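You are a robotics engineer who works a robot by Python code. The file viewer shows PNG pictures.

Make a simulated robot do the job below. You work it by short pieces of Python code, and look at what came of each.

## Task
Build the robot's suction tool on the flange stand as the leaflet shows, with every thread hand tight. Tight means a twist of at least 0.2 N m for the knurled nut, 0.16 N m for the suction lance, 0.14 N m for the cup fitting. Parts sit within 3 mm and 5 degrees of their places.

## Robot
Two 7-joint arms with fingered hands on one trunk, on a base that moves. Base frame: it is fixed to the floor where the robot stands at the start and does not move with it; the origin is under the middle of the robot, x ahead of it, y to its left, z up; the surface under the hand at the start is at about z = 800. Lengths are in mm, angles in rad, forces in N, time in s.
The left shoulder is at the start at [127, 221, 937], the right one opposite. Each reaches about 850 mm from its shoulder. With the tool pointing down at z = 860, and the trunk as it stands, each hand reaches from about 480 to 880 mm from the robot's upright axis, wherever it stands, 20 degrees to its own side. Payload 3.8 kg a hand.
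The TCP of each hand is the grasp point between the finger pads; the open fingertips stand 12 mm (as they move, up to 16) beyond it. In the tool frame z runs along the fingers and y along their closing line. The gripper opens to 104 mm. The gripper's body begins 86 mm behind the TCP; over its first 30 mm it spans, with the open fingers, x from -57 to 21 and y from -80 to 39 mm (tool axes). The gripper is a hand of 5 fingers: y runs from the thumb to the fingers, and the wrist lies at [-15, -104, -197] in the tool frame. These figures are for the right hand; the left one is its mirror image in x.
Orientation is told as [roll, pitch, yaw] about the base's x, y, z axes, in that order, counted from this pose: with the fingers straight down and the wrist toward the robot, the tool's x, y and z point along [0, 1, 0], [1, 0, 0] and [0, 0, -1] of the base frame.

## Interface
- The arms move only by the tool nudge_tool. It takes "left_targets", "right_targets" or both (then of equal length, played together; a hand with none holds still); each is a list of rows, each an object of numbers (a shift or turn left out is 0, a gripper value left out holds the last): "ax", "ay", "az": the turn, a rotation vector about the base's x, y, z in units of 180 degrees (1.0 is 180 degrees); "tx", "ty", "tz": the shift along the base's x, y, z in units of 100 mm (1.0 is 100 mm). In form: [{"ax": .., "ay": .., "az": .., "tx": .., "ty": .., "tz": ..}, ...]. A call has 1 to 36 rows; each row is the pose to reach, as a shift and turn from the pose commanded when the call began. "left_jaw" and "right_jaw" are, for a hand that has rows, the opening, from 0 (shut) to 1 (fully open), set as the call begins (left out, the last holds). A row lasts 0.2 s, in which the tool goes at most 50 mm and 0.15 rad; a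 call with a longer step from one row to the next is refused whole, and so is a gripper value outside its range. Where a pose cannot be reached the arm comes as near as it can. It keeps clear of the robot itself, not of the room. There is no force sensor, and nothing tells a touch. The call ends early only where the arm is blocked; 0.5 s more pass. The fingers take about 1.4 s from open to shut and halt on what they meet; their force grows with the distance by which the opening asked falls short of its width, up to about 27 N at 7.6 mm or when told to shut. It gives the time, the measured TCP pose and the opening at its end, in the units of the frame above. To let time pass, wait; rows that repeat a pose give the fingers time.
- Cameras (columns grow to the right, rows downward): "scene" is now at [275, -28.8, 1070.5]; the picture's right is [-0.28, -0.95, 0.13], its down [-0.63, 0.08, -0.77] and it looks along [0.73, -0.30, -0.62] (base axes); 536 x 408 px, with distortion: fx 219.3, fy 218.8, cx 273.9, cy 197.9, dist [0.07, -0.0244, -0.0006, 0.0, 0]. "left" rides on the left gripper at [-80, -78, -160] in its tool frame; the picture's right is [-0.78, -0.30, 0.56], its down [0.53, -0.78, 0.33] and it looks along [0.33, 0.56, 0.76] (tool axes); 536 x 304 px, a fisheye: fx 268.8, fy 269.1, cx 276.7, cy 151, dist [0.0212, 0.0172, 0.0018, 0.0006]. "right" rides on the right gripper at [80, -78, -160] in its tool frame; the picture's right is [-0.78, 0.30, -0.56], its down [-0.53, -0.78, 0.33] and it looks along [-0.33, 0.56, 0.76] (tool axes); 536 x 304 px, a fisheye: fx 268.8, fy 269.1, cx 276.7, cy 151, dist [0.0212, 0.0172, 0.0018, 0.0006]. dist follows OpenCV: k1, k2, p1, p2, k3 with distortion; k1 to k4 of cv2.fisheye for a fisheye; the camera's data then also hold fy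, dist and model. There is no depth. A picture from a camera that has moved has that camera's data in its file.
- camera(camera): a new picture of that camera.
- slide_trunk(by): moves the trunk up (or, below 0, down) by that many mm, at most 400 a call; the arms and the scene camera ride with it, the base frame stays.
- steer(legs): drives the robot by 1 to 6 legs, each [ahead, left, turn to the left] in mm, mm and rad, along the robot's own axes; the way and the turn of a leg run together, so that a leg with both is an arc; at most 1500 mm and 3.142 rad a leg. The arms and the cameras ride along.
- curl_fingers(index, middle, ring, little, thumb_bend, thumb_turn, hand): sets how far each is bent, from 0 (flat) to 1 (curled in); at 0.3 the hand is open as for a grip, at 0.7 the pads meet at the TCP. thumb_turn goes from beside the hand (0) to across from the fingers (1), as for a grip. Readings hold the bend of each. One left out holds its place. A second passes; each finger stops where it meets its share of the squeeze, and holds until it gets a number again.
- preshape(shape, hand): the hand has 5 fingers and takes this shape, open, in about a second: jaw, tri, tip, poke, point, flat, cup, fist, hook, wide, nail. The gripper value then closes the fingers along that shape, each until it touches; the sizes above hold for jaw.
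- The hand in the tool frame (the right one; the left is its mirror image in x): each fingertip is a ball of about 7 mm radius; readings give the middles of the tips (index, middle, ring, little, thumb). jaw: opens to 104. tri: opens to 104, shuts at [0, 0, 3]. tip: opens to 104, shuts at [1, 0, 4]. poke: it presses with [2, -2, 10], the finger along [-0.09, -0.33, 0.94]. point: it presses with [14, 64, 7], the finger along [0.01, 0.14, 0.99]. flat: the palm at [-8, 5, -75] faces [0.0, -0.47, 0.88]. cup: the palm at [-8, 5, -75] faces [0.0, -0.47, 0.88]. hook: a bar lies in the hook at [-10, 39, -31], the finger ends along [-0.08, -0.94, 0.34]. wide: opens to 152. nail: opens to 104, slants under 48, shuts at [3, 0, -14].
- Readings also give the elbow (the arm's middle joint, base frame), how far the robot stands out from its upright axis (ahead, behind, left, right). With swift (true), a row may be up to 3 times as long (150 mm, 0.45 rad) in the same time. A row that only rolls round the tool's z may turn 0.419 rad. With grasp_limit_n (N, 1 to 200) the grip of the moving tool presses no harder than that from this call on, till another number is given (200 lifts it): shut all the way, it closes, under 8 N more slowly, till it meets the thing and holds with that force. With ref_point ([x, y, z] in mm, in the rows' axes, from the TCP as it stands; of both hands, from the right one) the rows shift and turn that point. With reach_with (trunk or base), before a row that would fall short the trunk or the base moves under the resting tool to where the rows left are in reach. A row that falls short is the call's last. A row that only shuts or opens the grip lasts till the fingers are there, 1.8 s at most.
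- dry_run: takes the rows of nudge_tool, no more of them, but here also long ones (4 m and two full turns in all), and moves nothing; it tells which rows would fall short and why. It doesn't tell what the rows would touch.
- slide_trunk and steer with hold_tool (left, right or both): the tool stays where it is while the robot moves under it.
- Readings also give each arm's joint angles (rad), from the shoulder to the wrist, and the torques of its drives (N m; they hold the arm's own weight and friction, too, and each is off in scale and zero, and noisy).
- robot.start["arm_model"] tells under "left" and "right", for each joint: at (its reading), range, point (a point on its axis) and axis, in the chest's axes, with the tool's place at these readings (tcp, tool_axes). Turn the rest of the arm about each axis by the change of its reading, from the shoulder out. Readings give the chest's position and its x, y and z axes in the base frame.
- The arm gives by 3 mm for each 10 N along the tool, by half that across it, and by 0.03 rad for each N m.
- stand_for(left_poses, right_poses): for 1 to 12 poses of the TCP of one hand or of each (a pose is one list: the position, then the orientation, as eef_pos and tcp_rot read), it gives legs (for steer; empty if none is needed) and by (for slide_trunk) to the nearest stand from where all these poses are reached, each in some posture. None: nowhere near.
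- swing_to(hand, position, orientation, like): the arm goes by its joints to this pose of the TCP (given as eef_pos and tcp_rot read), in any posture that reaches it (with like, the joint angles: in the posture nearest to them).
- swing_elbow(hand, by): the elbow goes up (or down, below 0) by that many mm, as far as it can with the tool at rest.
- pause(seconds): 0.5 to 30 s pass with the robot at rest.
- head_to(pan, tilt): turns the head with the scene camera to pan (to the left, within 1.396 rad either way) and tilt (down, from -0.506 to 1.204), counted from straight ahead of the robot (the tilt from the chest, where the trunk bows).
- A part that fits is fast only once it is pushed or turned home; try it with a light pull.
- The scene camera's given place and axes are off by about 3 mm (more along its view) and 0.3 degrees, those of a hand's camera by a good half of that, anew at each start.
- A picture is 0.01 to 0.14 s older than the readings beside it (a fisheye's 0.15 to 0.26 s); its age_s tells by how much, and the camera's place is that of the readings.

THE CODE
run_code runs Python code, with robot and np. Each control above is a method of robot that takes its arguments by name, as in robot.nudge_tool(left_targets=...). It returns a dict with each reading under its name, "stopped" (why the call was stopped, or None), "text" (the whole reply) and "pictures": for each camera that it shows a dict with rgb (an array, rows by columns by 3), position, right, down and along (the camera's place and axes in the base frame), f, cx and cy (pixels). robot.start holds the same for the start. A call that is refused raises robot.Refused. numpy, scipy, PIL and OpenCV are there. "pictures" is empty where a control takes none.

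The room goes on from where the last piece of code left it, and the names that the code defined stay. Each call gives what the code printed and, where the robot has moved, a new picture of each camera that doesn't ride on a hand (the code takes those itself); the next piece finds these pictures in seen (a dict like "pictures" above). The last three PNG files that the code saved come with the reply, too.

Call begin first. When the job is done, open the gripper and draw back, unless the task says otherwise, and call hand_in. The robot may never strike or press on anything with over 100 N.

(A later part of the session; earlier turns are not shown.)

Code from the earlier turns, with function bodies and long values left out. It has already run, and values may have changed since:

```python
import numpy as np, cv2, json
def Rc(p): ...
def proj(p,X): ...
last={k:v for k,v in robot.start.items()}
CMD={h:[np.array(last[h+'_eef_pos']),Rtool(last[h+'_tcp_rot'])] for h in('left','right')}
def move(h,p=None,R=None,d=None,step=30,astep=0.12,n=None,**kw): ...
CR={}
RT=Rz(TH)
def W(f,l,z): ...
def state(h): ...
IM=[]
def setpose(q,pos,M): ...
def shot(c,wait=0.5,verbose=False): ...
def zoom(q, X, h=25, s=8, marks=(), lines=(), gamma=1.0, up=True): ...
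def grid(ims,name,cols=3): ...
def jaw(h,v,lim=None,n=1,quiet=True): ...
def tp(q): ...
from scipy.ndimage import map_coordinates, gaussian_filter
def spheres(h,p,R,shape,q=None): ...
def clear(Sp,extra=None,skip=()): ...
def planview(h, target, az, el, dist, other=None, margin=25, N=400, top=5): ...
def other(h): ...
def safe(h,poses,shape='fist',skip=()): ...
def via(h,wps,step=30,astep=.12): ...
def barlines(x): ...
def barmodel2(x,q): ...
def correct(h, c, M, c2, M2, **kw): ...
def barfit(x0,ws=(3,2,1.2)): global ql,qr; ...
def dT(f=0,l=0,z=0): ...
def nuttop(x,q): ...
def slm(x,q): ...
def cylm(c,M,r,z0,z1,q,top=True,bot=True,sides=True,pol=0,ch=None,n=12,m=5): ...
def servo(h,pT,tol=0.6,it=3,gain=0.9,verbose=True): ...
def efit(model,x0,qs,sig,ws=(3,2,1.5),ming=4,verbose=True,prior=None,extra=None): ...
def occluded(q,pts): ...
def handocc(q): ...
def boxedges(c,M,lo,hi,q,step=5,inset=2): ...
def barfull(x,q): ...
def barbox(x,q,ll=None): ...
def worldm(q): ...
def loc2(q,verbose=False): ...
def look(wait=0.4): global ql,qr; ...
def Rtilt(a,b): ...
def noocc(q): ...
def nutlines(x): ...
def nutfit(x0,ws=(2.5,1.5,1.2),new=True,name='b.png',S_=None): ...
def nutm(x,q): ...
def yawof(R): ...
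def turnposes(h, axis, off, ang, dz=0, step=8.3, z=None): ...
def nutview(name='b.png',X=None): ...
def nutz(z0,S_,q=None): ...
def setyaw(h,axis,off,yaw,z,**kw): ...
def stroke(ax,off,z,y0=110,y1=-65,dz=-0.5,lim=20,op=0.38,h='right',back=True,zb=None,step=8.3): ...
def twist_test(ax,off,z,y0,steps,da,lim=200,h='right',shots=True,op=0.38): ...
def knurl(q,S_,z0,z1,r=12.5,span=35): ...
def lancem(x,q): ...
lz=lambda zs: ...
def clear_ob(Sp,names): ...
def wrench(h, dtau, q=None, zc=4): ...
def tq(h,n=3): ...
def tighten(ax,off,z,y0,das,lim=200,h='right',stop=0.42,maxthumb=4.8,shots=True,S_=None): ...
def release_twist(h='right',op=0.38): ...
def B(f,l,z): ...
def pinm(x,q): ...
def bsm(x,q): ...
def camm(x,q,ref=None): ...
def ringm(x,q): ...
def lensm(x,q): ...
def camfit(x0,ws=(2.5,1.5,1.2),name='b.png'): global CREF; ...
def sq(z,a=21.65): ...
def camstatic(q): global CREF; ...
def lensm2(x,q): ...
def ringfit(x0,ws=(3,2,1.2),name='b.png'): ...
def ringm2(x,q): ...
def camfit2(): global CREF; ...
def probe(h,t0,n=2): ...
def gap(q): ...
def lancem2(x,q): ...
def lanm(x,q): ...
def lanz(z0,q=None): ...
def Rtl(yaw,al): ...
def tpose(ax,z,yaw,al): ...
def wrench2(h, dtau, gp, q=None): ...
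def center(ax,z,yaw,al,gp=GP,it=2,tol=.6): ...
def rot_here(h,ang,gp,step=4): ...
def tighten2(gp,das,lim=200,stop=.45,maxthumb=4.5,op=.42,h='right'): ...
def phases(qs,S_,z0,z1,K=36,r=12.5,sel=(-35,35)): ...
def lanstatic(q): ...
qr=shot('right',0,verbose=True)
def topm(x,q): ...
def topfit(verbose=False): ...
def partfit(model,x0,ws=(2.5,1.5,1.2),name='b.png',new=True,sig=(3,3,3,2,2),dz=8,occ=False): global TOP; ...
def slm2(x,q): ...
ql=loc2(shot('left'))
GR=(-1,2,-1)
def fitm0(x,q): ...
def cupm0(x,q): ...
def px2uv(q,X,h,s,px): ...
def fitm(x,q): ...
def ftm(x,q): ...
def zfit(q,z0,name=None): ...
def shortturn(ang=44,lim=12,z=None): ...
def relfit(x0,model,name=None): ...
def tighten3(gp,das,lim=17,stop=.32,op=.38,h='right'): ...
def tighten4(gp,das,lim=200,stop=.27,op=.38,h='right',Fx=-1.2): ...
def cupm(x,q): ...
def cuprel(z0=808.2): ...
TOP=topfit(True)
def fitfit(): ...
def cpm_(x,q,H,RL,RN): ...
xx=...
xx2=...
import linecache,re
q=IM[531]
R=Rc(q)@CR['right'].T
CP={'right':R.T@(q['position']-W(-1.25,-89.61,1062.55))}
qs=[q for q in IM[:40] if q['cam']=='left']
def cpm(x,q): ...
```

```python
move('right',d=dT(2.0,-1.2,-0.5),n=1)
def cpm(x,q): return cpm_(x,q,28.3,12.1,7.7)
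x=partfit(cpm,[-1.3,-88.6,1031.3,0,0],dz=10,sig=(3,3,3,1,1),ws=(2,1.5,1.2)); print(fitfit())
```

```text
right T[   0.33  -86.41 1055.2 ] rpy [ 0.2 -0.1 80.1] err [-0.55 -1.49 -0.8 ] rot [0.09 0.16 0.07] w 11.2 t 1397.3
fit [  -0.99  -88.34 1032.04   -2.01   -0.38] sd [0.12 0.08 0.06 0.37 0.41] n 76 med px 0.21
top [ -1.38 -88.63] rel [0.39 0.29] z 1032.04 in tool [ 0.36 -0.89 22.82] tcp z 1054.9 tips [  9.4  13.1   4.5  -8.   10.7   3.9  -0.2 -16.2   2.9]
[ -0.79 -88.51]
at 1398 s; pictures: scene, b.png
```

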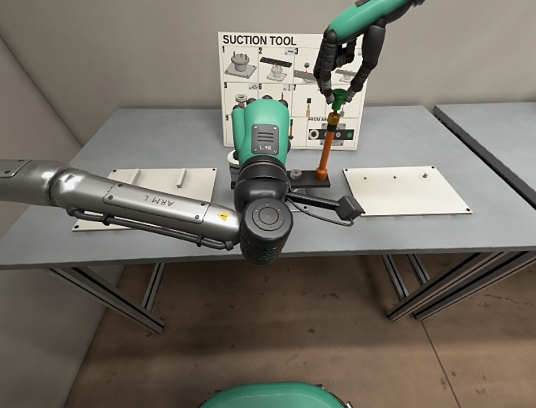

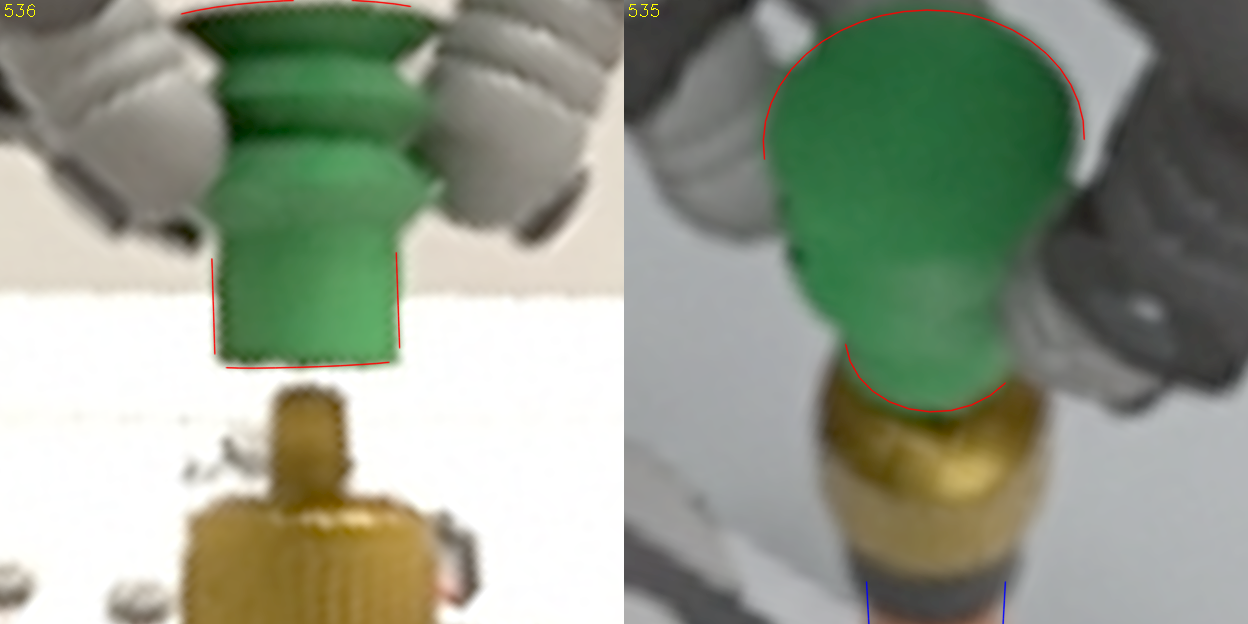

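```python
move('right',d=dT(0.3,0,-1),n=1,quiet=True); t0=tq('right',3); qs=[]
def cz(q,z0):
    def m(x,q):
        c=W(*x[:3]); b=cylm(c,RT,7.7,0,10,q,top=False,bot=False,m=10); lip=cylm(c,RT,12.1,28.3,28.3,q,top=False,bot=True,sides=False,n=20)
        return b+[(lip[0][0][5:-5],0,None)]
    return efit(m,[TOP[0],TOP[1],z0],[noocc(q)],[.3,1,3],ws=(2.5,1.5,1.2),verbose=False)
z=1031
for k in range(6):
    move('right',d=[0,0,-2.2],n=1,quiet=True); w=wrench('right',tq('right',2)-t0); q=loc2(shot('left',0)); qs.append(q)
    c=cz(q,z-(2.2 if w[5]<1 else 1.2)); z=c[2]; print('cmd',round(CMD['right'][0][2],1),'w',w,'cup',c,np.array(last['right_fingertips'])[[0,1,4]].ravel())
    if w[5]>4: break
grid([zoom(q,W(*TOP,1035),26,9,gamma=.6) for q in qs],'b.png',3)
```

```text
cmd 1052.8 w [ 0.15 -0.13  0.06 -0.17 -0.1  -0.06 -0.01] cup [  -1.36  -88.21 1029.37] [  9.4  13.1   4.5  -8.   10.7   3.9  -0.2 -16.2   2.9]
cmd 1050.6 w [ 0.11  0.2   0.1  -0.07  0.21 -0.1   0.02] cup [  -1.29  -88.72 1026.52] [  9.4  13.1   4.5  -8.   10.7   3.9  -1.5 -15.8   3.4]
cmd 1048.4 w [-0.   -0.17 -0.09 -0.03 -0.16  0.09  0.02] cup [  -1.32  -88.55 1025.15] [  9.4  13.1   4.5  -8.   10.7   3.9  -1.5 -15.8   3.4]
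cmd 1046.2 w [-0.07 -0.09 -0.23  0.05 -0.1   0.23  0.05] cup [  -1.4   -88.42 1022.45] [  8.7  14.1   5.1  -8.   10.7   3.9  -1.5 -15.8   3.4]
cmd 1044.0 w [ 0.09  0.12 -2.61 -0.07  0.12  2.61 -0.03] cup [  -1.35  -88.44 1021.75] [  9.8  13.    5.3  -8.   10.7   3.9  -1.5 -15.8   3.4]
cmd 1041.8 w [ 0.19  0.15 -4.56 -0.17  0.15  4.56 -0.08] cup [  -1.36  -88.42 1021.79] [  9.8  13.    5.3  -8.   10.7   3.9  -1.5 -15.8   3.4]
at 1405 s; pictures: scene, b.png
```

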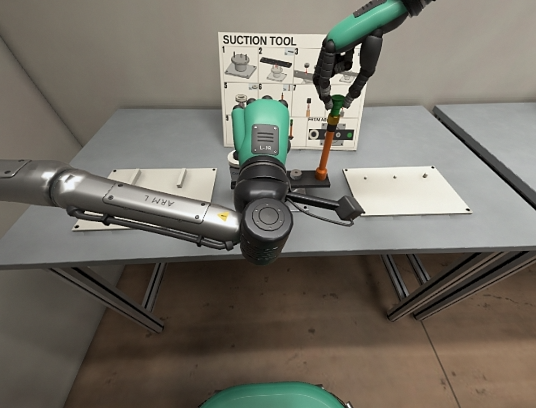

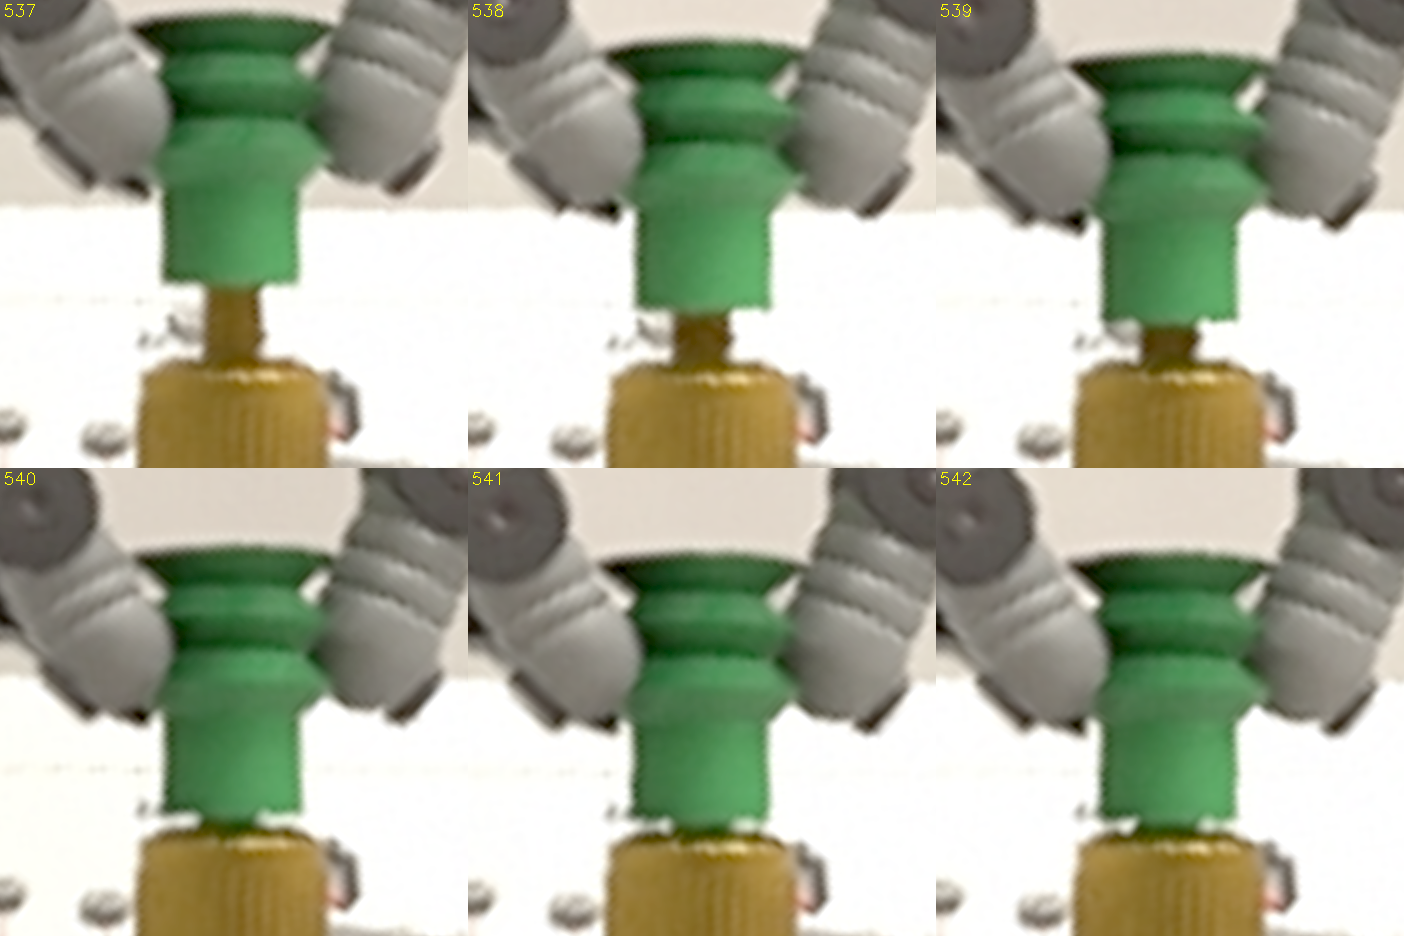

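```python
qs=[]
for k in range(6):
    move('right',d=[0,0,-1.5],n=1,quiet=True); w=wrench('right',tq('right',2)-t0); q=loc2(shot('left',0)); qs.append(q)
    c=cz(q,z-.3); z=c[2]; Ft=np.array(last['right_fingertips'])[[0,1,4]]; print('cmd',round(CMD['right'][0][2],1),'w',w,'cup',c,Ft.ravel())
    if w[5]>12 or Ft[2,1]>-12: break
grid([zoom(q,W(*TOP,1035),26,9,gamma=.6) for q in qs],'b.png',3)
```

```text
cmd 1040.3 w [-0.1   0.58 -6.33  0.21  0.51  6.33 -0.01] cup [  -1.31  -88.47 1021.7 ] [  9.8  13.    5.3  -8.   10.7   3.9  -1.5 -15.8   3.4]
cmd 1038.8 w [-0.45  0.73 -8.38  0.6   0.56  8.38 -0.05] cup [  -1.35  -88.44 1021.56] [  9.8  13.    5.3  -8.8  11.2   4.3  -1.5 -15.8   3.4]
cmd 1037.3 w [ -1.01   0.89 -10.32   1.18   0.62  10.32  -0.  ] cup [  -1.36  -88.39 1022.29] [  9.2  13.1   4.   -8.8  11.2   4.3  -1.5 -15.8   3.4]
cmd 1035.8 w [ -2.57   1.38 -11.93   2.84   0.77  11.93   0.04] cup [  -1.34  -88.44 1021.88] [  9.2  13.1   4.   -8.8  11.2   4.3  -1.5 -15.8   3.4]
cmd 1034.3 w [ -1.6    1.47 -13.32   1.92   1.02  13.32  -0.04] cup [  -1.38  -88.38 1022.1 ] [ 10.7  13.    5.2  -8.8  10.8   3.3  -1.5 -15.8   3.4]
at 1410 s; pictures: scene, b.png
```

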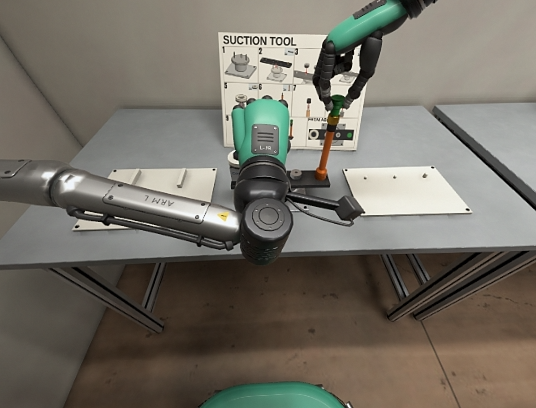

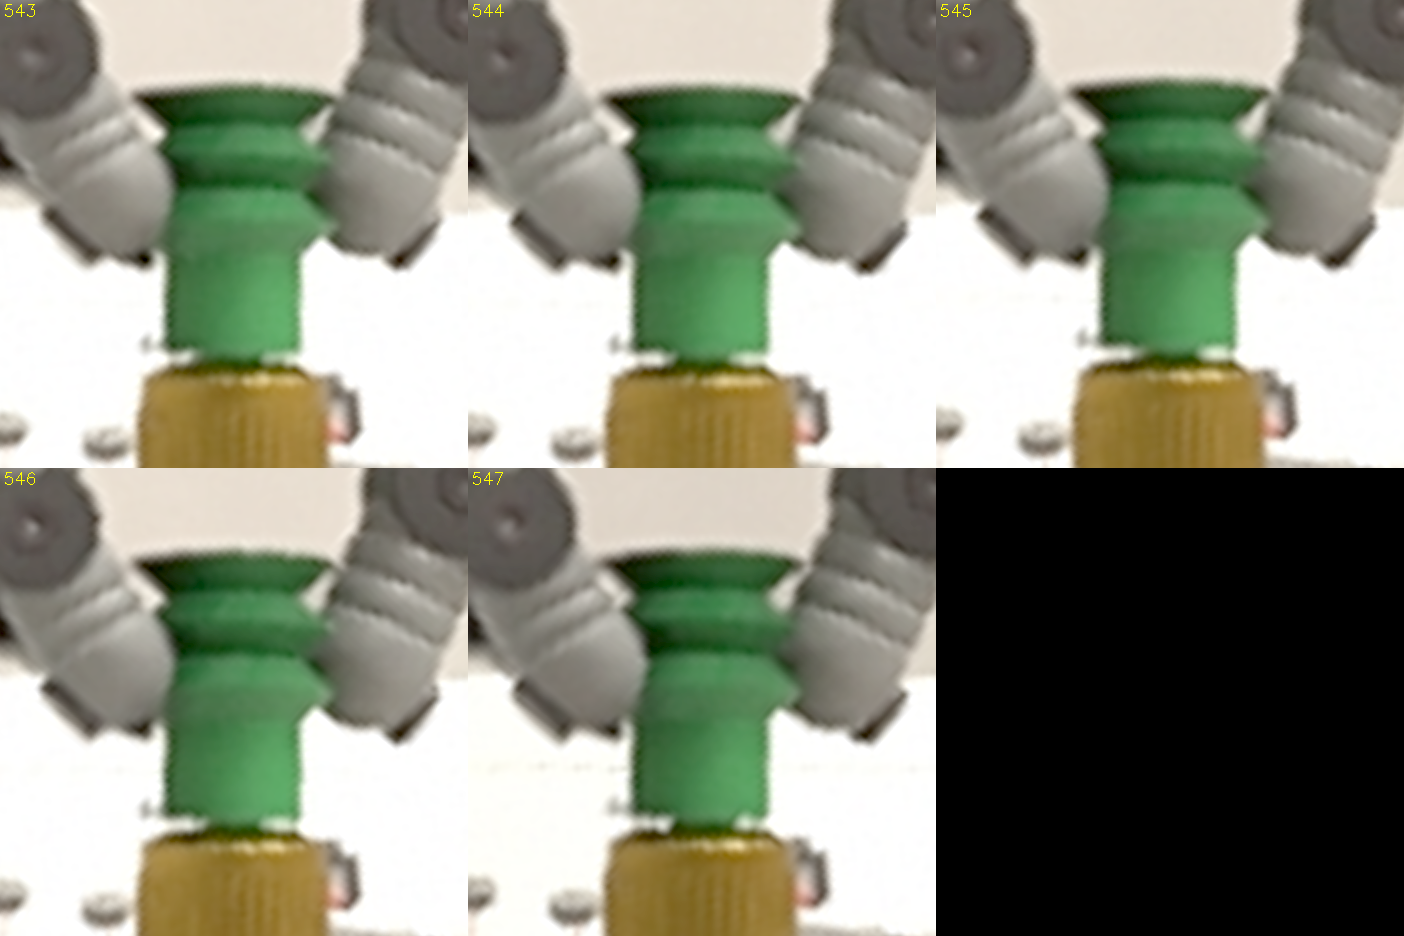

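```python
qs=[]
for zc in [1039,1042.5,1044.5,1046,1047.2,1048.2,1049.2]:
    move('right',p=np.r_[CMD['right'][0][:2],zc],n=1,quiet=True); w=wrench('right',tq('right',2)-t0); q=loc2(shot('left',0)); qs.append(q)
    c=cz(q,z); z=c[2]; Ft=np.array(last['right_fingertips'])[[0,1,4]]; print('cmd',round(CMD['right'][0][2],1),'w',w,'cup',c,Ft.ravel())
    if w[5]<-3 or z>1023.3: break
grid([zoom(q,W(*TOP,1035),26,9,gamma=.6) for q in qs[-6:]],'b.png',3)
```

```text
cmd 1039.0 w [-0.87  1.08 -7.1   1.06  0.87  7.1   0.01] cup [  -1.35  -88.32 1022.31] [  9.3  12.8   5.3  -9.6  11.3   4.1   0.4 -16.9   2.8]
cmd 1042.5 w [-0.56  0.44 -2.71  0.63  0.33  2.71  0.07] cup [  -1.33  -88.43 1022.05] [  9.3  12.8   5.3  -9.6  11.3   4.1   0.4 -16.9   2.8]
cmd 1044.5 w [-0.    1.2  -0.91  0.21  1.17  0.92  0.02] cup [  -1.34  -88.27 1021.96] [  9.3  12.8   5.3  -9.6  11.3   4.1   0.4 -16.9   2.8]
cmd 1046.0 w [ 0.15  1.22  0.94  0.06  1.23 -0.93  0.05] cup [  -1.36  -88.13 1022.48] [  9.3  12.8   5.3  -9.6  11.3   4.1  -0.6 -15.7   2.7]
cmd 1047.2 w [ 0.06  0.77  2.92  0.08  0.78 -2.91  0.04] cup [  -1.32  -88.35 1022.06] [  9.3  12.8   5.3  -9.6  11.3   4.1  -0.6 -15.7   2.7]
cmd 1048.2 w [-0.32  0.19 -0.16  0.35  0.14  0.16 -0.01] cup [  -1.32  -87.91 1021.1 ] [  9.3  12.8   5.3  -9.6  11.3   4.1  -0.6 -15.7   2.7]
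cmd 1049.2 w [-0.14 -0.07 -0.07  0.13 -0.1   0.07 -0.01] cup [  -1.4   -88.   1021.88] [  9.3  12.8   5.3  -8.4  12.4   4.1  -2.4 -15.5   3. ]
at 1418 s; pictures: scene, b.png
```

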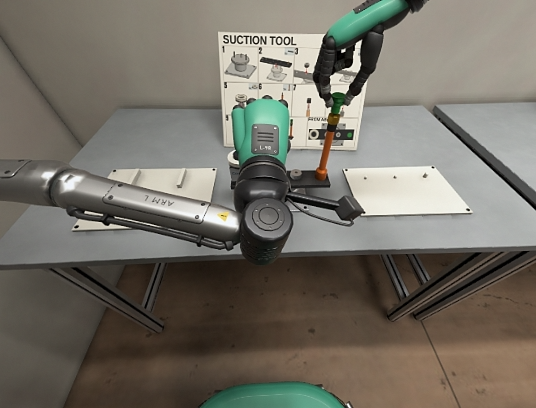

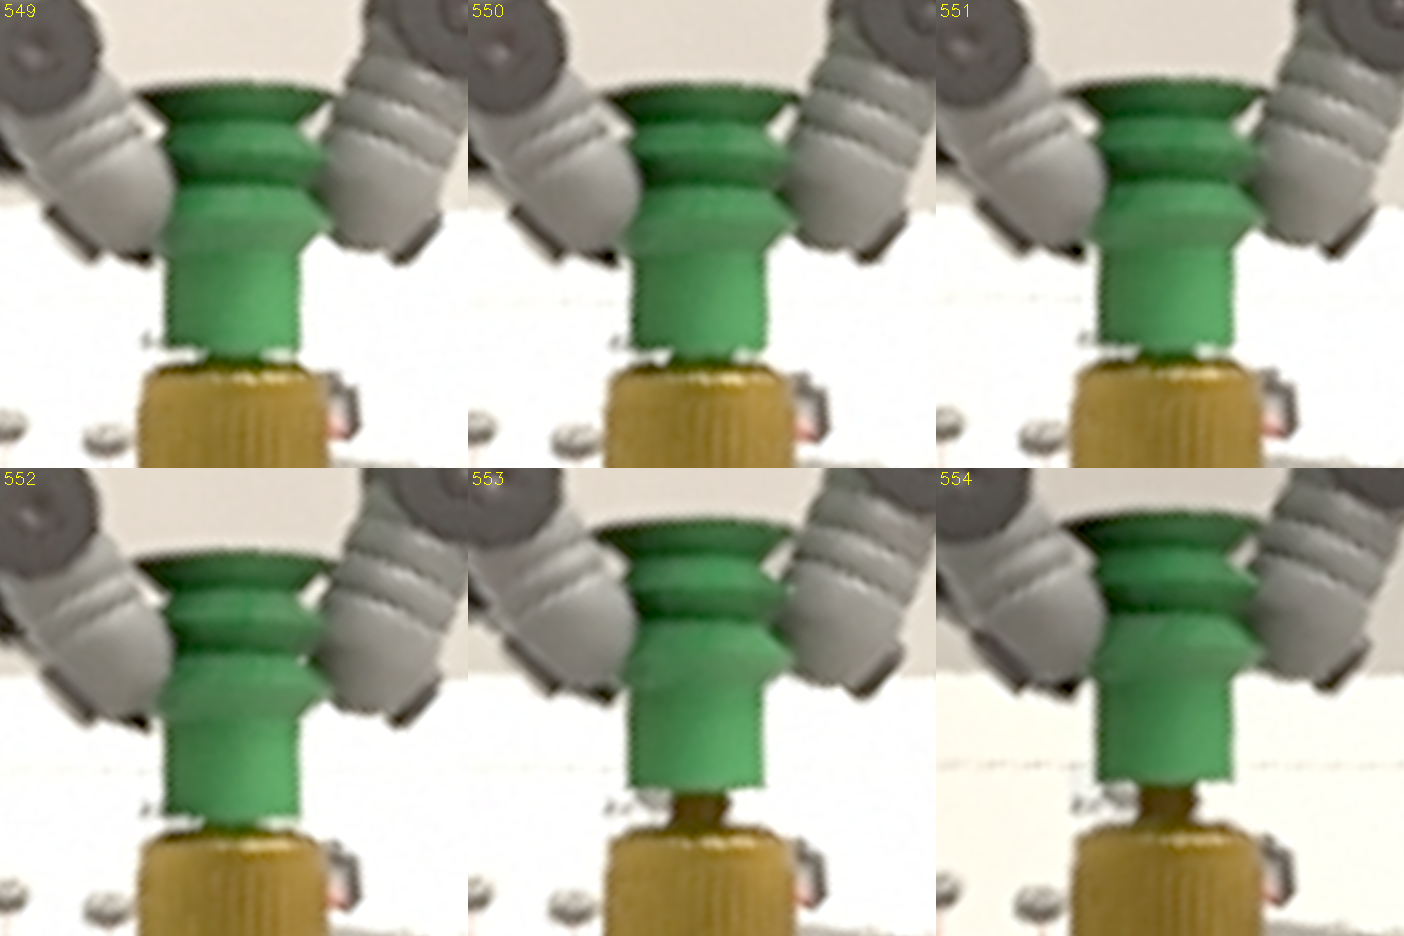

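```python
jaw('right',0,lim=16,n=2); qs=[]
def gap(q):
    # heights of the cup's lip and of the fitting's lower edge in the same picture
    best=None
    for z0 in (1020.5,1022,1024,1026):
        c=cz(q,z0); n=int(efit.M[0][2][-10:].sum()); uv=efit.M[0][0][-10:]
        g=q['rgb'].astype(float).mean(2); nr=efit.M[0][1][-10:]
        s=np.mean([abs(map_coordinates(g,[(u+n_)[1:2],(u+n_)[0:1]],order=1)-map_coordinates(g,[(u-n_)[1:2],(u-n_)[0:1]],order=1)) for u,n_ in zip(uv,nr)])
        if best is None or s>best[0]: best=(s,c[2])
    return round(best[1],2),round(zfit(q,1005.9)[2],2)
for zc in [1046.5,1044,1041,1038,1035.5,1033.5,1031.5,1030]:
    move('right',p=np.r_[CMD['right'][0][:2],zc],n=1,quiet=True); w=wrench('right',tq('right',2)-t0); q=loc2(shot('left',0)); qs.append(q)
    Ft=np.array(last['right_fingertips'])[[0,1,4]]; print('cmd',round(CMD['right'][0][2],1),'w',w,'cup,fitting',gap(q),Ft.ravel())
    if w[5]>17 or Ft[2,1]>-12.5 or min(Ft[0,1],Ft[1,1])<8.5: break
grid([zoom(q,W(*TOP,1032),26,9,gamma=.6) for q in qs[-6:]],'b.png',3)
```

```text
cmd 1046.5 w [ 0.18 -0.5   0.14 -0.27 -0.46 -0.14 -0.  ] cup,fitting (np.float64(1023.61), np.float64(1005.44)) [  8.5  12.9   5.2  -9.3  10.5   4.1  -1.  -16.6   2.8]
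cmd 1044.0 w [ 0.09 -0.42 -0.79 -0.16 -0.4   0.79 -0.04] cup,fitting (np.float64(1021.59), np.float64(1005.47)) [  8.5  12.9   5.2  -9.3  10.5   4.1  -1.  -16.6   2.8]
cmd 1041.0 w [-0.1   0.03 -3.71  0.11 -0.02  3.71 -0.05] cup,fitting (np.float64(1021.72), np.float64(1005.51)) [  9.8  13.    4.9  -9.3  10.5   4.1  -1.  -16.6   2.8]
cmd 1038.0 w [-1.25  0.55 -8.19  1.35  0.25  8.18 -0.05] cup,fitting (np.float64(1022.08), np.float64(1005.8)) [ 10.6  12.7   4.5  -9.3  10.5   4.1  -2.1 -15.5   3.5]
cmd 1035.5 w [ -1.36   1.04 -11.08   1.56   0.67  11.09  -0.01] cup,fitting (np.float64(1021.84), np.float64(1005.63)) [ 10.2  12.1   3.7  -9.3  10.5   3.5  -1.2 -16.    2.6]
cmd 1033.5 w [ -0.2    1.53 -12.52   0.55   1.35  12.53  -0.06] cup,fitting (np.float64(1021.46), np.float64(1005.29)) [ 10.2  12.1   3.7  -9.3  10.5   3.5  -1.2 -16.    2.6]
cmd 1031.5 w [ -0.59   1.84 -15.44   1.02   1.54  15.45  -0.08] cup,fitting (np.float64(1021.33), np.float64(1005.23)) [  9.1  13.    4.2  -8.7  10.5   3.7  -1.4 -15.8   2.6]
cmd 1030.0 w [ -1.54   1.51 -16.23   1.88   1.04  16.23   0.01] cup,fitting (np.float64(1021.15), np.float64(1005.07)) [  9.   12.8   4.3  -8.7  10.5   3.7  -1.4 -15.8   2.6]
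at 1427 s; pictures: scene, b.png
```

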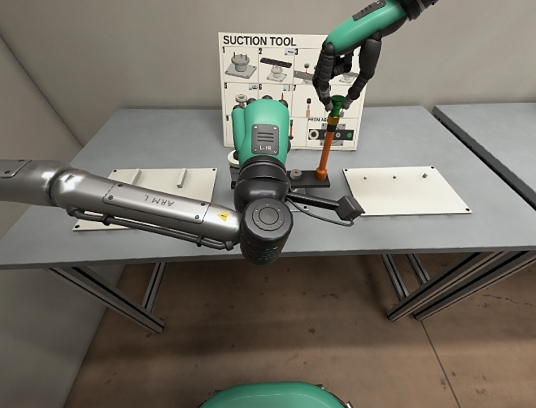

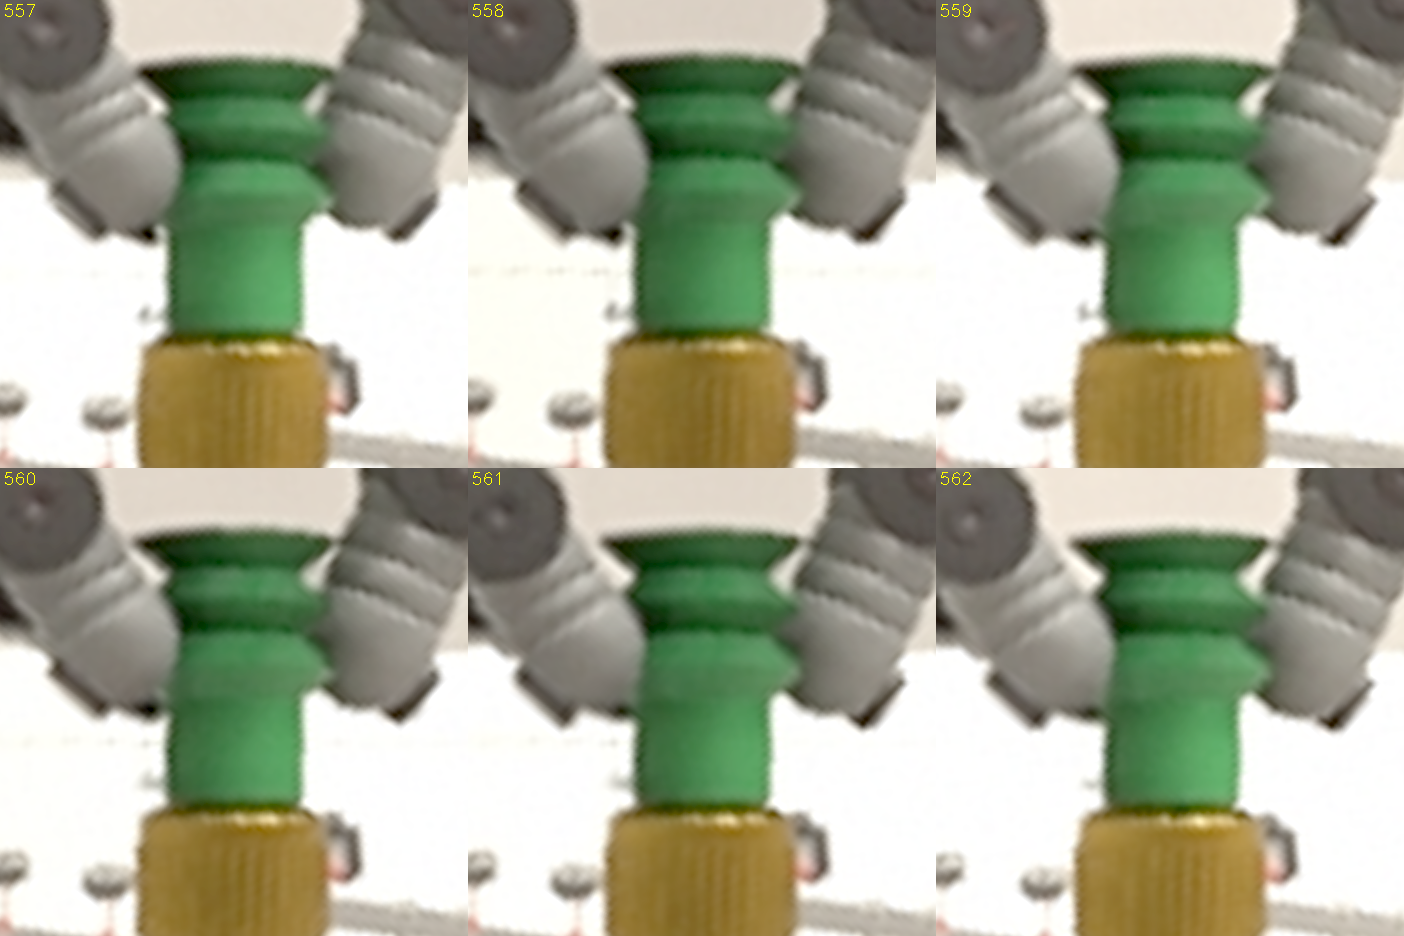

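```python
qs=[]
for zc in [1036,1041,1043,1044,1044.8,1045.5,1046.2]:
    move('right',p=np.r_[CMD['right'][0][:2],zc],n=1,quiet=True); w=wrench('right',tq('right',3)-t0); q=loc2(shot('left',0)); qs.append(q)
    g=gap(q); print('cmd',round(CMD['right'][0][2],1),'w',w,'cup over fitting',round(g[0]-g[1],2))
    if w[5]<-1.5: break
grid([zoom(q,W(*TOP,1032),26,9,gamma=.6) for q in qs[-3:]],'b.png',3)
```

```text
cmd 1036.0 w [-1.16  0.87 -9.63  1.31  0.57  9.63 -0.03] cup over fitting 16.06
cmd 1041.0 w [-0.99  0.24 -3.34  1.02  0.04  3.34  0.02] cup over fitting 12.91
cmd 1043.0 w [-0.53  0.02 -1.74  0.53 -0.07  1.74  0.03] cup over fitting 13.44
cmd 1044.0 w [ 0.11 -0.17 -1.09 -0.14 -0.16  1.09 -0.02] cup over fitting 15.46
cmd 1044.8 w [ 0.24 -0.35  0.29 -0.3  -0.3  -0.3   0.02] cup over fitting 14.3
cmd 1045.5 w [ 0.33 -0.3   0.15 -0.38 -0.24 -0.15 -0.02] cup over fitting 15.03
cmd 1046.2 w [-0.2  -0.04  0.13  0.19 -0.08 -0.13  0.02] cup over fitting 15.96
at 1437 s; pictures: scene, b.png
```

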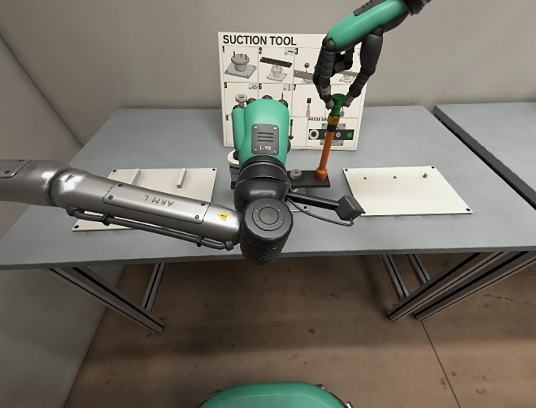

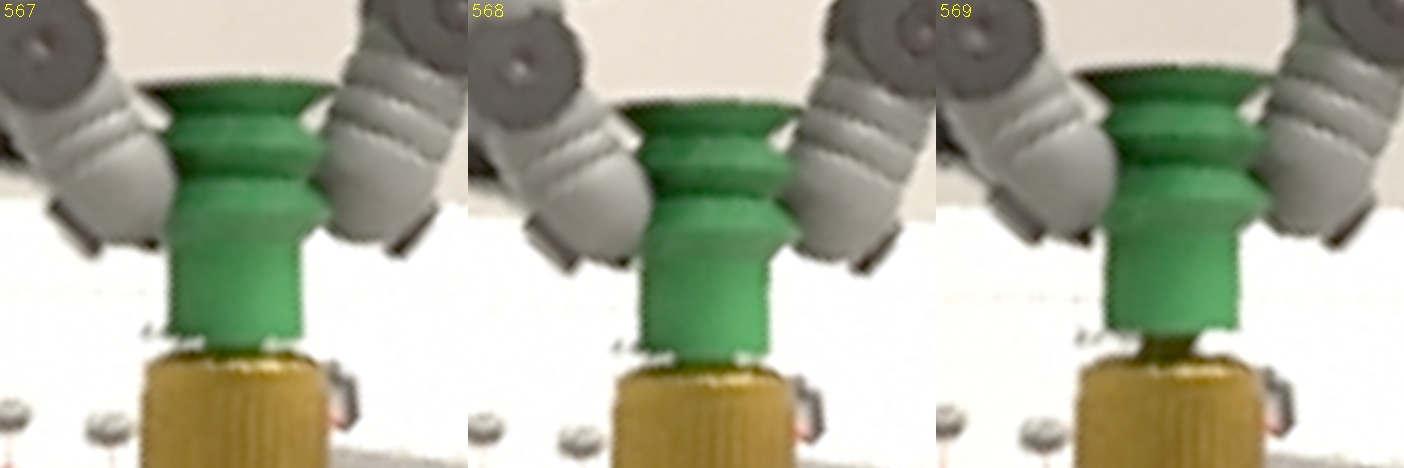

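```python
jaw('right',0,lim=12,n=1)
move('right',p=np.r_[CMD['right'][0][:2],1057.5],step=3)
print(wrench('right',tq('right',3)-t0)); print(state('left'))
x=partfit(cpm,[-1.3,-88.6,1034,0,0],dz=4,sig=(3,3,3,1,1),ws=(2.5,1.5,1.2)); print(fitfit(),zfit(ql,1005.9), tp(ql))
```

```text
right T[  -0.08  -87.77 1057.  ] rpy [ 0.2 -0.4 80. ] err [-1.26 -2.85 -0.5 ] rot [0.42 0.1  0.01] w 10.0 t 1438.9
[-0.19 -0.21 -0.05  0.15 -0.24  0.04  0.01]
left T[ -33.69   34.61 1016.8 ] rpy [  9.7 -60.   -7.8] err [-0.69 -0.39  0.8 ] rot [-0.13 -0.03 -0.05] w 95.9 t 1439.9
fit [  -1.44  -89.42 1035.91   -0.01   -1.95] sd [0.2  0.09 0.35 0.58 0.64] n 48 med px 0.17
top [ -1.54 -88.65] rel [ 0.11 -0.77] z 1035.91 in tool [ 0.54 -1.37 20.42] tcp z 1056.3 tips [  9.   13.1   4.6  -8.4  11.5   2.5  -2.1 -15.7   3. ]
[ -1.12 -88.64] [  -1.52  -88.57 1005.  ] cam-pose 571 T[ -27.25   32.96 1013.08] rpy [  9.99 -59.88  -7.98] nlm 0
at 1440 s; pictures: scene, b.png
```

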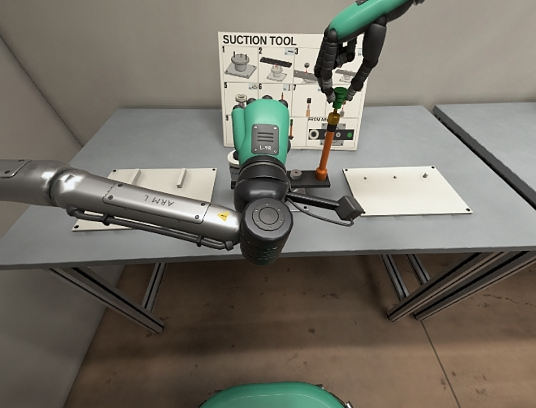

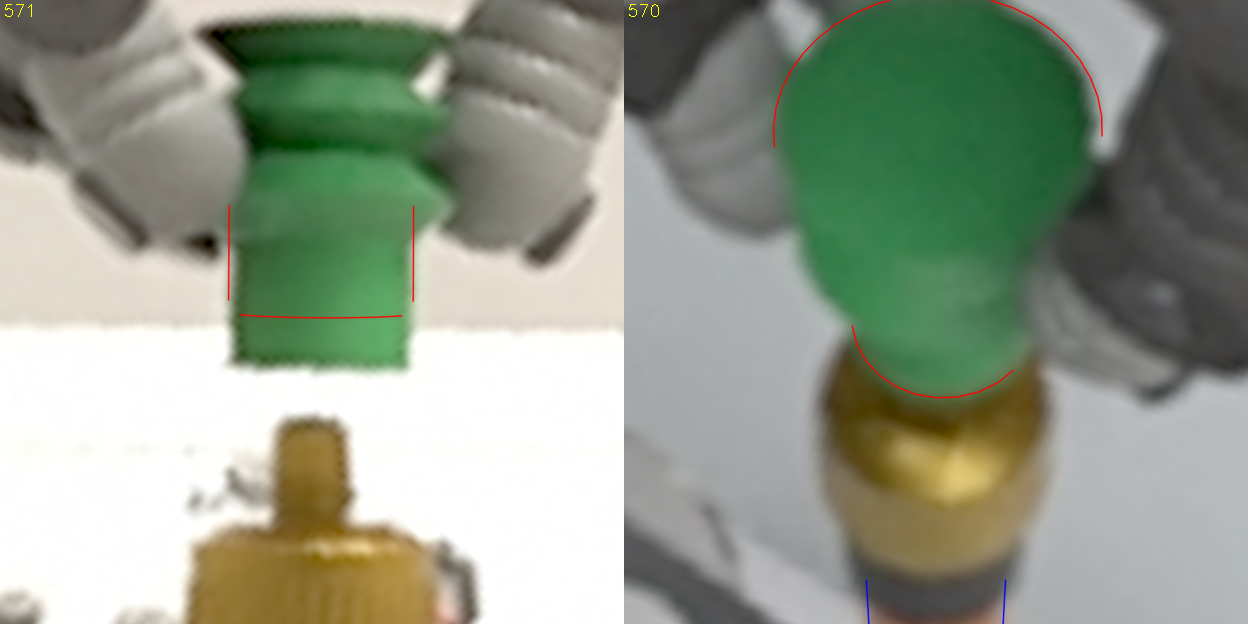

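```python
QREF=IM[542]
def relo(q):
    o=setpose(noocc(q),QREF['position'].copy(),Rc(QREF))
    def m(x,q):
        c=W(-1.5,x[0],x[1]); a=cylm(c,RT,10.5,0,13,q,top=False,n=20,m=8); s_=cylm(c,RT,8.6,-15.3,-2,q,top=False,n=14,m=8)
        return [(a[0][0][3:-3],0,None),a[2],(s_[0][0][2:-2],0,None),s_[1],s_[2]]
    x=efit(m,[-88.6,1005.8],[o],[2,2],ws=(3,2,1.2),verbose=False)
    o=setpose(o,o['position']-dT(0,x[0]+88.6,x[1]-1005.8),Rc(o)); return o
def cupz(q):
    # lip height from the green mask, then an edge fit
    zs=np.arange(1070,1040,-.1); a=q['position']-W(-1.5,-88.6,q['position'][2]); a/=np.linalg.norm(a)
    uv=proj(q,np.array([W(-1.5,-88.6,z)+12.1*a for z in zs])); g=map_coordinates(q['rgb'][...,0].astype(float),[uv[:,1],uv[:,0]],order=1)
    z0=zs[np.argmax(g<130)]-28.3
    def m(x,q):
        c=W(-1.5,x[0],x[1]); M=Rtilt(x[2],0); b=cylm(c,M,7.7,0,10,q,top=False,bot=False,m=10); lip=cylm(c,M,12.1,28.3,28.3,q,top=False,bot=True,sides=False,n=20)
        return b+[(lip[0][0][4:-4],0,None)]
    x=efit(m,[-88.6,z0,0],[q],[2,2,2],ws=(1.8,1.2),verbose=False); return np.array([x[0]+88.6,x[1]-1005.8,x[2]])
for i in [540,541,542,544,547,549,551,552,553,555,556,557,559,562,563,564,565,566,567,568,569,571]: print(i,cupz(relo(IM[i])))
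```

```text
540 [ 0.11 16.99 -0.08]
541 [ 0.26 16.72  0.53]
542 [ 0.34 16.63  0.99]
544 [ 0.32 16.6   0.49]
547 [ 0.28 16.55  0.58]
549 [ 0.31 16.74  0.55]
551 [ 0.36 16.78  0.55]
552 [ 0.27 16.88 -0.08]
553 [ 0.61 19.77 -0.67]
555 [-0.25 18.33 -0.35]
556 [-0.12 16.3   0.61]
557 [-0.02 16.24  0.41]
559 [ 0.03 16.07  0.29]
562 [ 0.23 35.73  0.35]
563 [ 0.2  36.11  0.17]
564 [ 0.1  16.3   1.15]
565 [ 0.09 16.39  0.51]
566 [ 0.15 16.3   0.58]
567 [ 0.1  16.51 -0.22]
568 [ 0.18 16.52  0.76]
569 [-0.08 18.43  0.24]
571 [-0.53 28.76  0.88]
at 1440 s; pictures: none, as the robot has not moved
```

```python
move('right',d=dT(0.2,0.6,-3),n=1,quiet=True)
q=relo(shot('left')); print(cupz(q)); qr=loc2(shot('right',0))
grid([zoom(q_,W(-1.5,-88.6,1035),26,12,gamma=.6) for q_ in (q,qr)],'a.png',2)
t0=tq('right',3); qs=[]
for zc in [1052.3,1050,1048,1046.5,1045.3,1044,1042.5,1040.5,1038.5]:
    move('right',p=np.r_[CMD['right'][0][:2],zc],n=1,quiet=True); w=wrench('right',tq('right',2)-t0); q=relo(shot('left',0)); qs.append(q)
    c=cupz(q); print('cmd',zc,'w',w,'cup',c)
    if w[5]>2.5 and c[1]>18: break
grid([zoom(q,W(*TOP,1032),26,9,gamma=.6) for q in qs[-6:]],'b.png',3)
```

```text
[ 0.5  26.16  1.3 ]
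cmd 1052.3 w [-0.08 -0.14 -0.08  0.06 -0.15  0.08  0.  ] cup [ 0.4  23.79  1.38]
cmd 1050 w [ 0.74 -0.12 -0.07 -0.75  0.01  0.06 -0.04] cup [ 0.22 21.48  0.54]
cmd 1048 w [ 0.36 -0.24  0.2  -0.4  -0.18 -0.2  -0.05] cup [ 0.35 19.26 -0.05]
cmd 1046.5 w [ 0.67 -0.32 -0.18 -0.71 -0.2   0.18 -0.04] cup [ 0.4  18.04 -0.02]
cmd 1045.3 w [ 0.28 -0.1   0.12 -0.29 -0.05 -0.12 -0.04] cup [ 0.41 16.77  0.4 ]
cmd 1044 w [ 0.33  0.01 -0.45 -0.33  0.06  0.45 -0.  ] cup [ 0.42 16.5   0.87]
cmd 1042.5 w [ 0.06  0.58 -3.63  0.05  0.56  3.63 -0.07] cup [ 0.3  16.72  0.73]
cmd 1040.5 w [ 0.07  0.35 -4.87 -0.01  0.32  4.87 -0.05] cup [ 0.28 16.67  0.54]
cmd 1038.5 w [-1.33  0.99 -6.59  1.48  0.68  6.6  -0.  ] cup [ 0.32 16.69  1.2 ]
at 1451 s; pictures: scene, a.png, b.png
```

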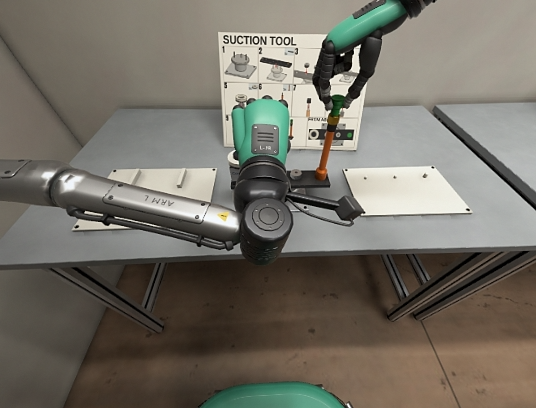

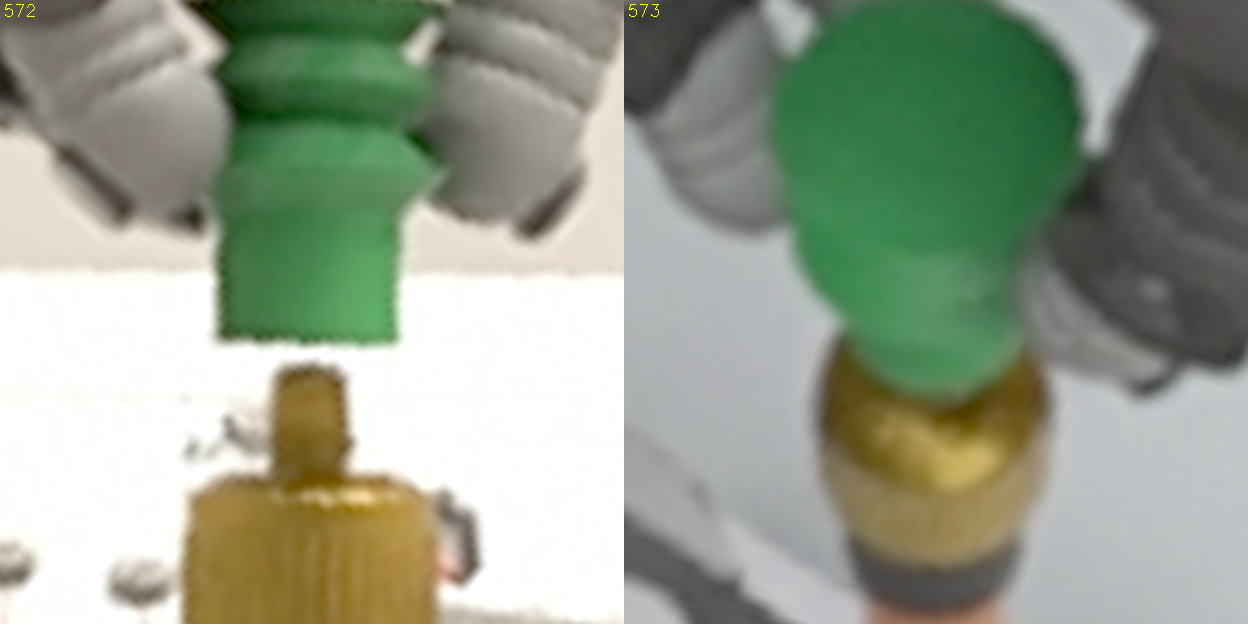

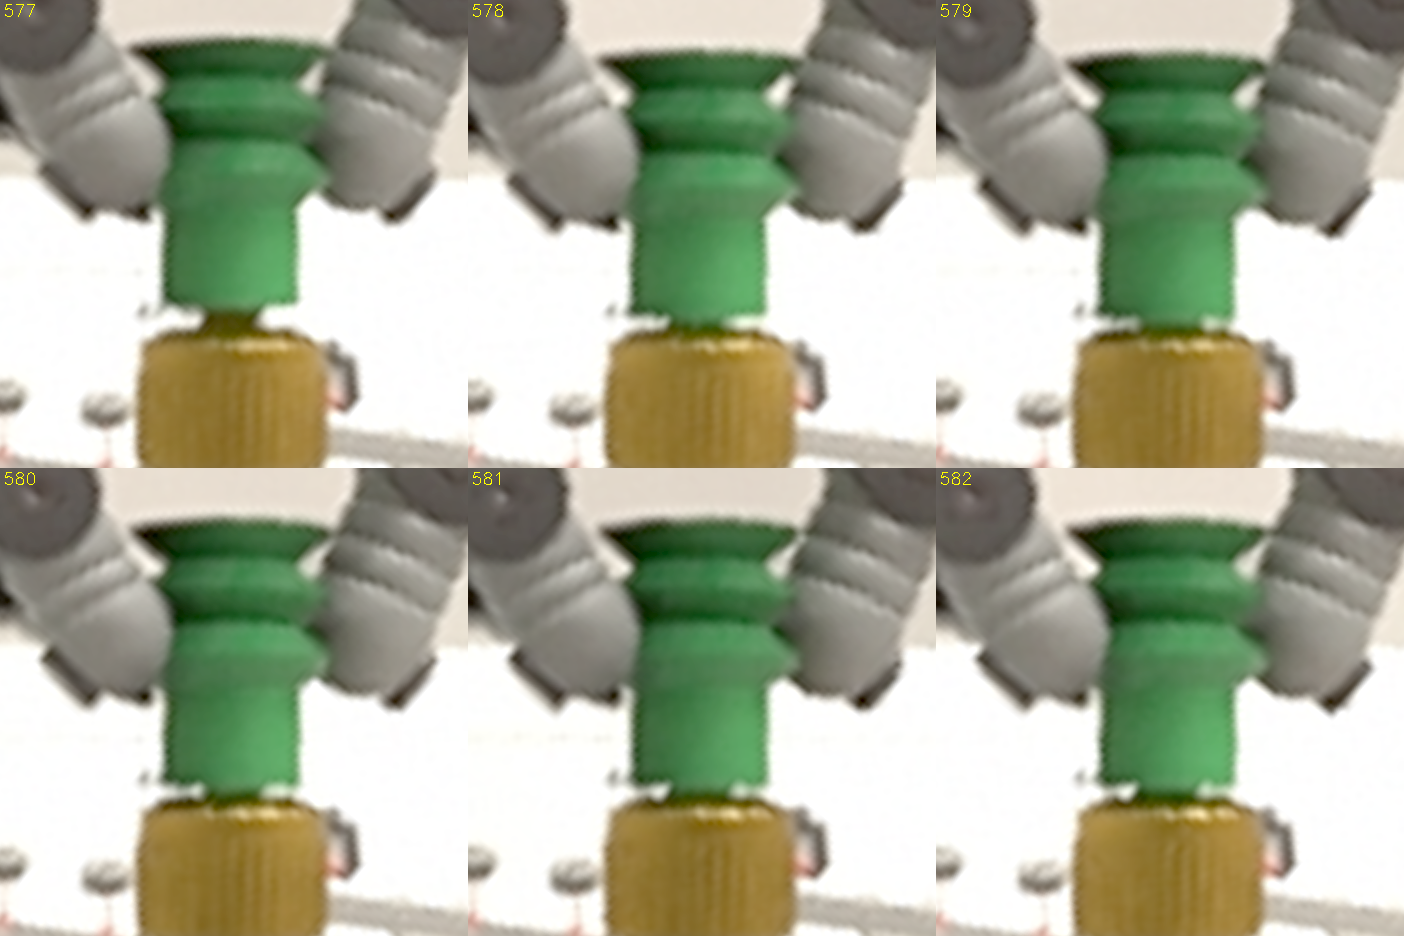

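```python
move('right',p=np.r_[CMD['right'][0][:2],1035.5],n=1,quiet=True); print(wrench('right',tq('right',2)-t0), cupz(relo(shot('left',0))))
qs=[]
for zc in [1040,1043,1044.2,1045,1045.6,1046.2,1046.7]:
    move('right',p=np.r_[CMD['right'][0][:2],zc],n=1,quiet=True); w=wrench('right',tq('right',3)-t0); q=relo(shot('left',0)); qs.append(q)
    c=cupz(q); print('cmd',zc,'w',w,'cup',c)
    if w[5]<-1.3 or c[1]>17.4: break
grid([zoom(q,W(*TOP,1032),26,9,gamma=.6) for q in qs[-3:]],'b.png',3)
```

```text
[ -0.73   1.49 -11.03   1.03   1.24  11.04  -0.02] [ 0.64 35.95  0.17]
cmd 1040 w [-1.44  0.83 -5.41  1.57  0.53  5.41 -0.01] cup [ 0.26 16.7   0.31]
cmd 1043 w [-1.33  0.39 -2.43  1.38  0.14  2.43  0.02] cup [ 0.23 16.83  0.87]
cmd 1044.2 w [-1.48 -0.64 -1.46  1.35 -0.89  1.46  0.03] cup [ 0.25 16.9   0.89]
cmd 1045 w [-0.51 -0.6   1.02  0.4  -0.67 -1.02  0.06] cup [ 0.23 16.87  0.74]
cmd 1045.6 w [ 0.29 -0.47  1.28 -0.36 -0.41 -1.28 -0.02] cup [ 0.22 16.78  0.65]
cmd 1046.2 w [-0.56 -0.39  2.98  0.49 -0.47 -2.98 -0.  ] cup [ 0.2  16.88  0.19]
at 1461 s; pictures: scene, b.png
```

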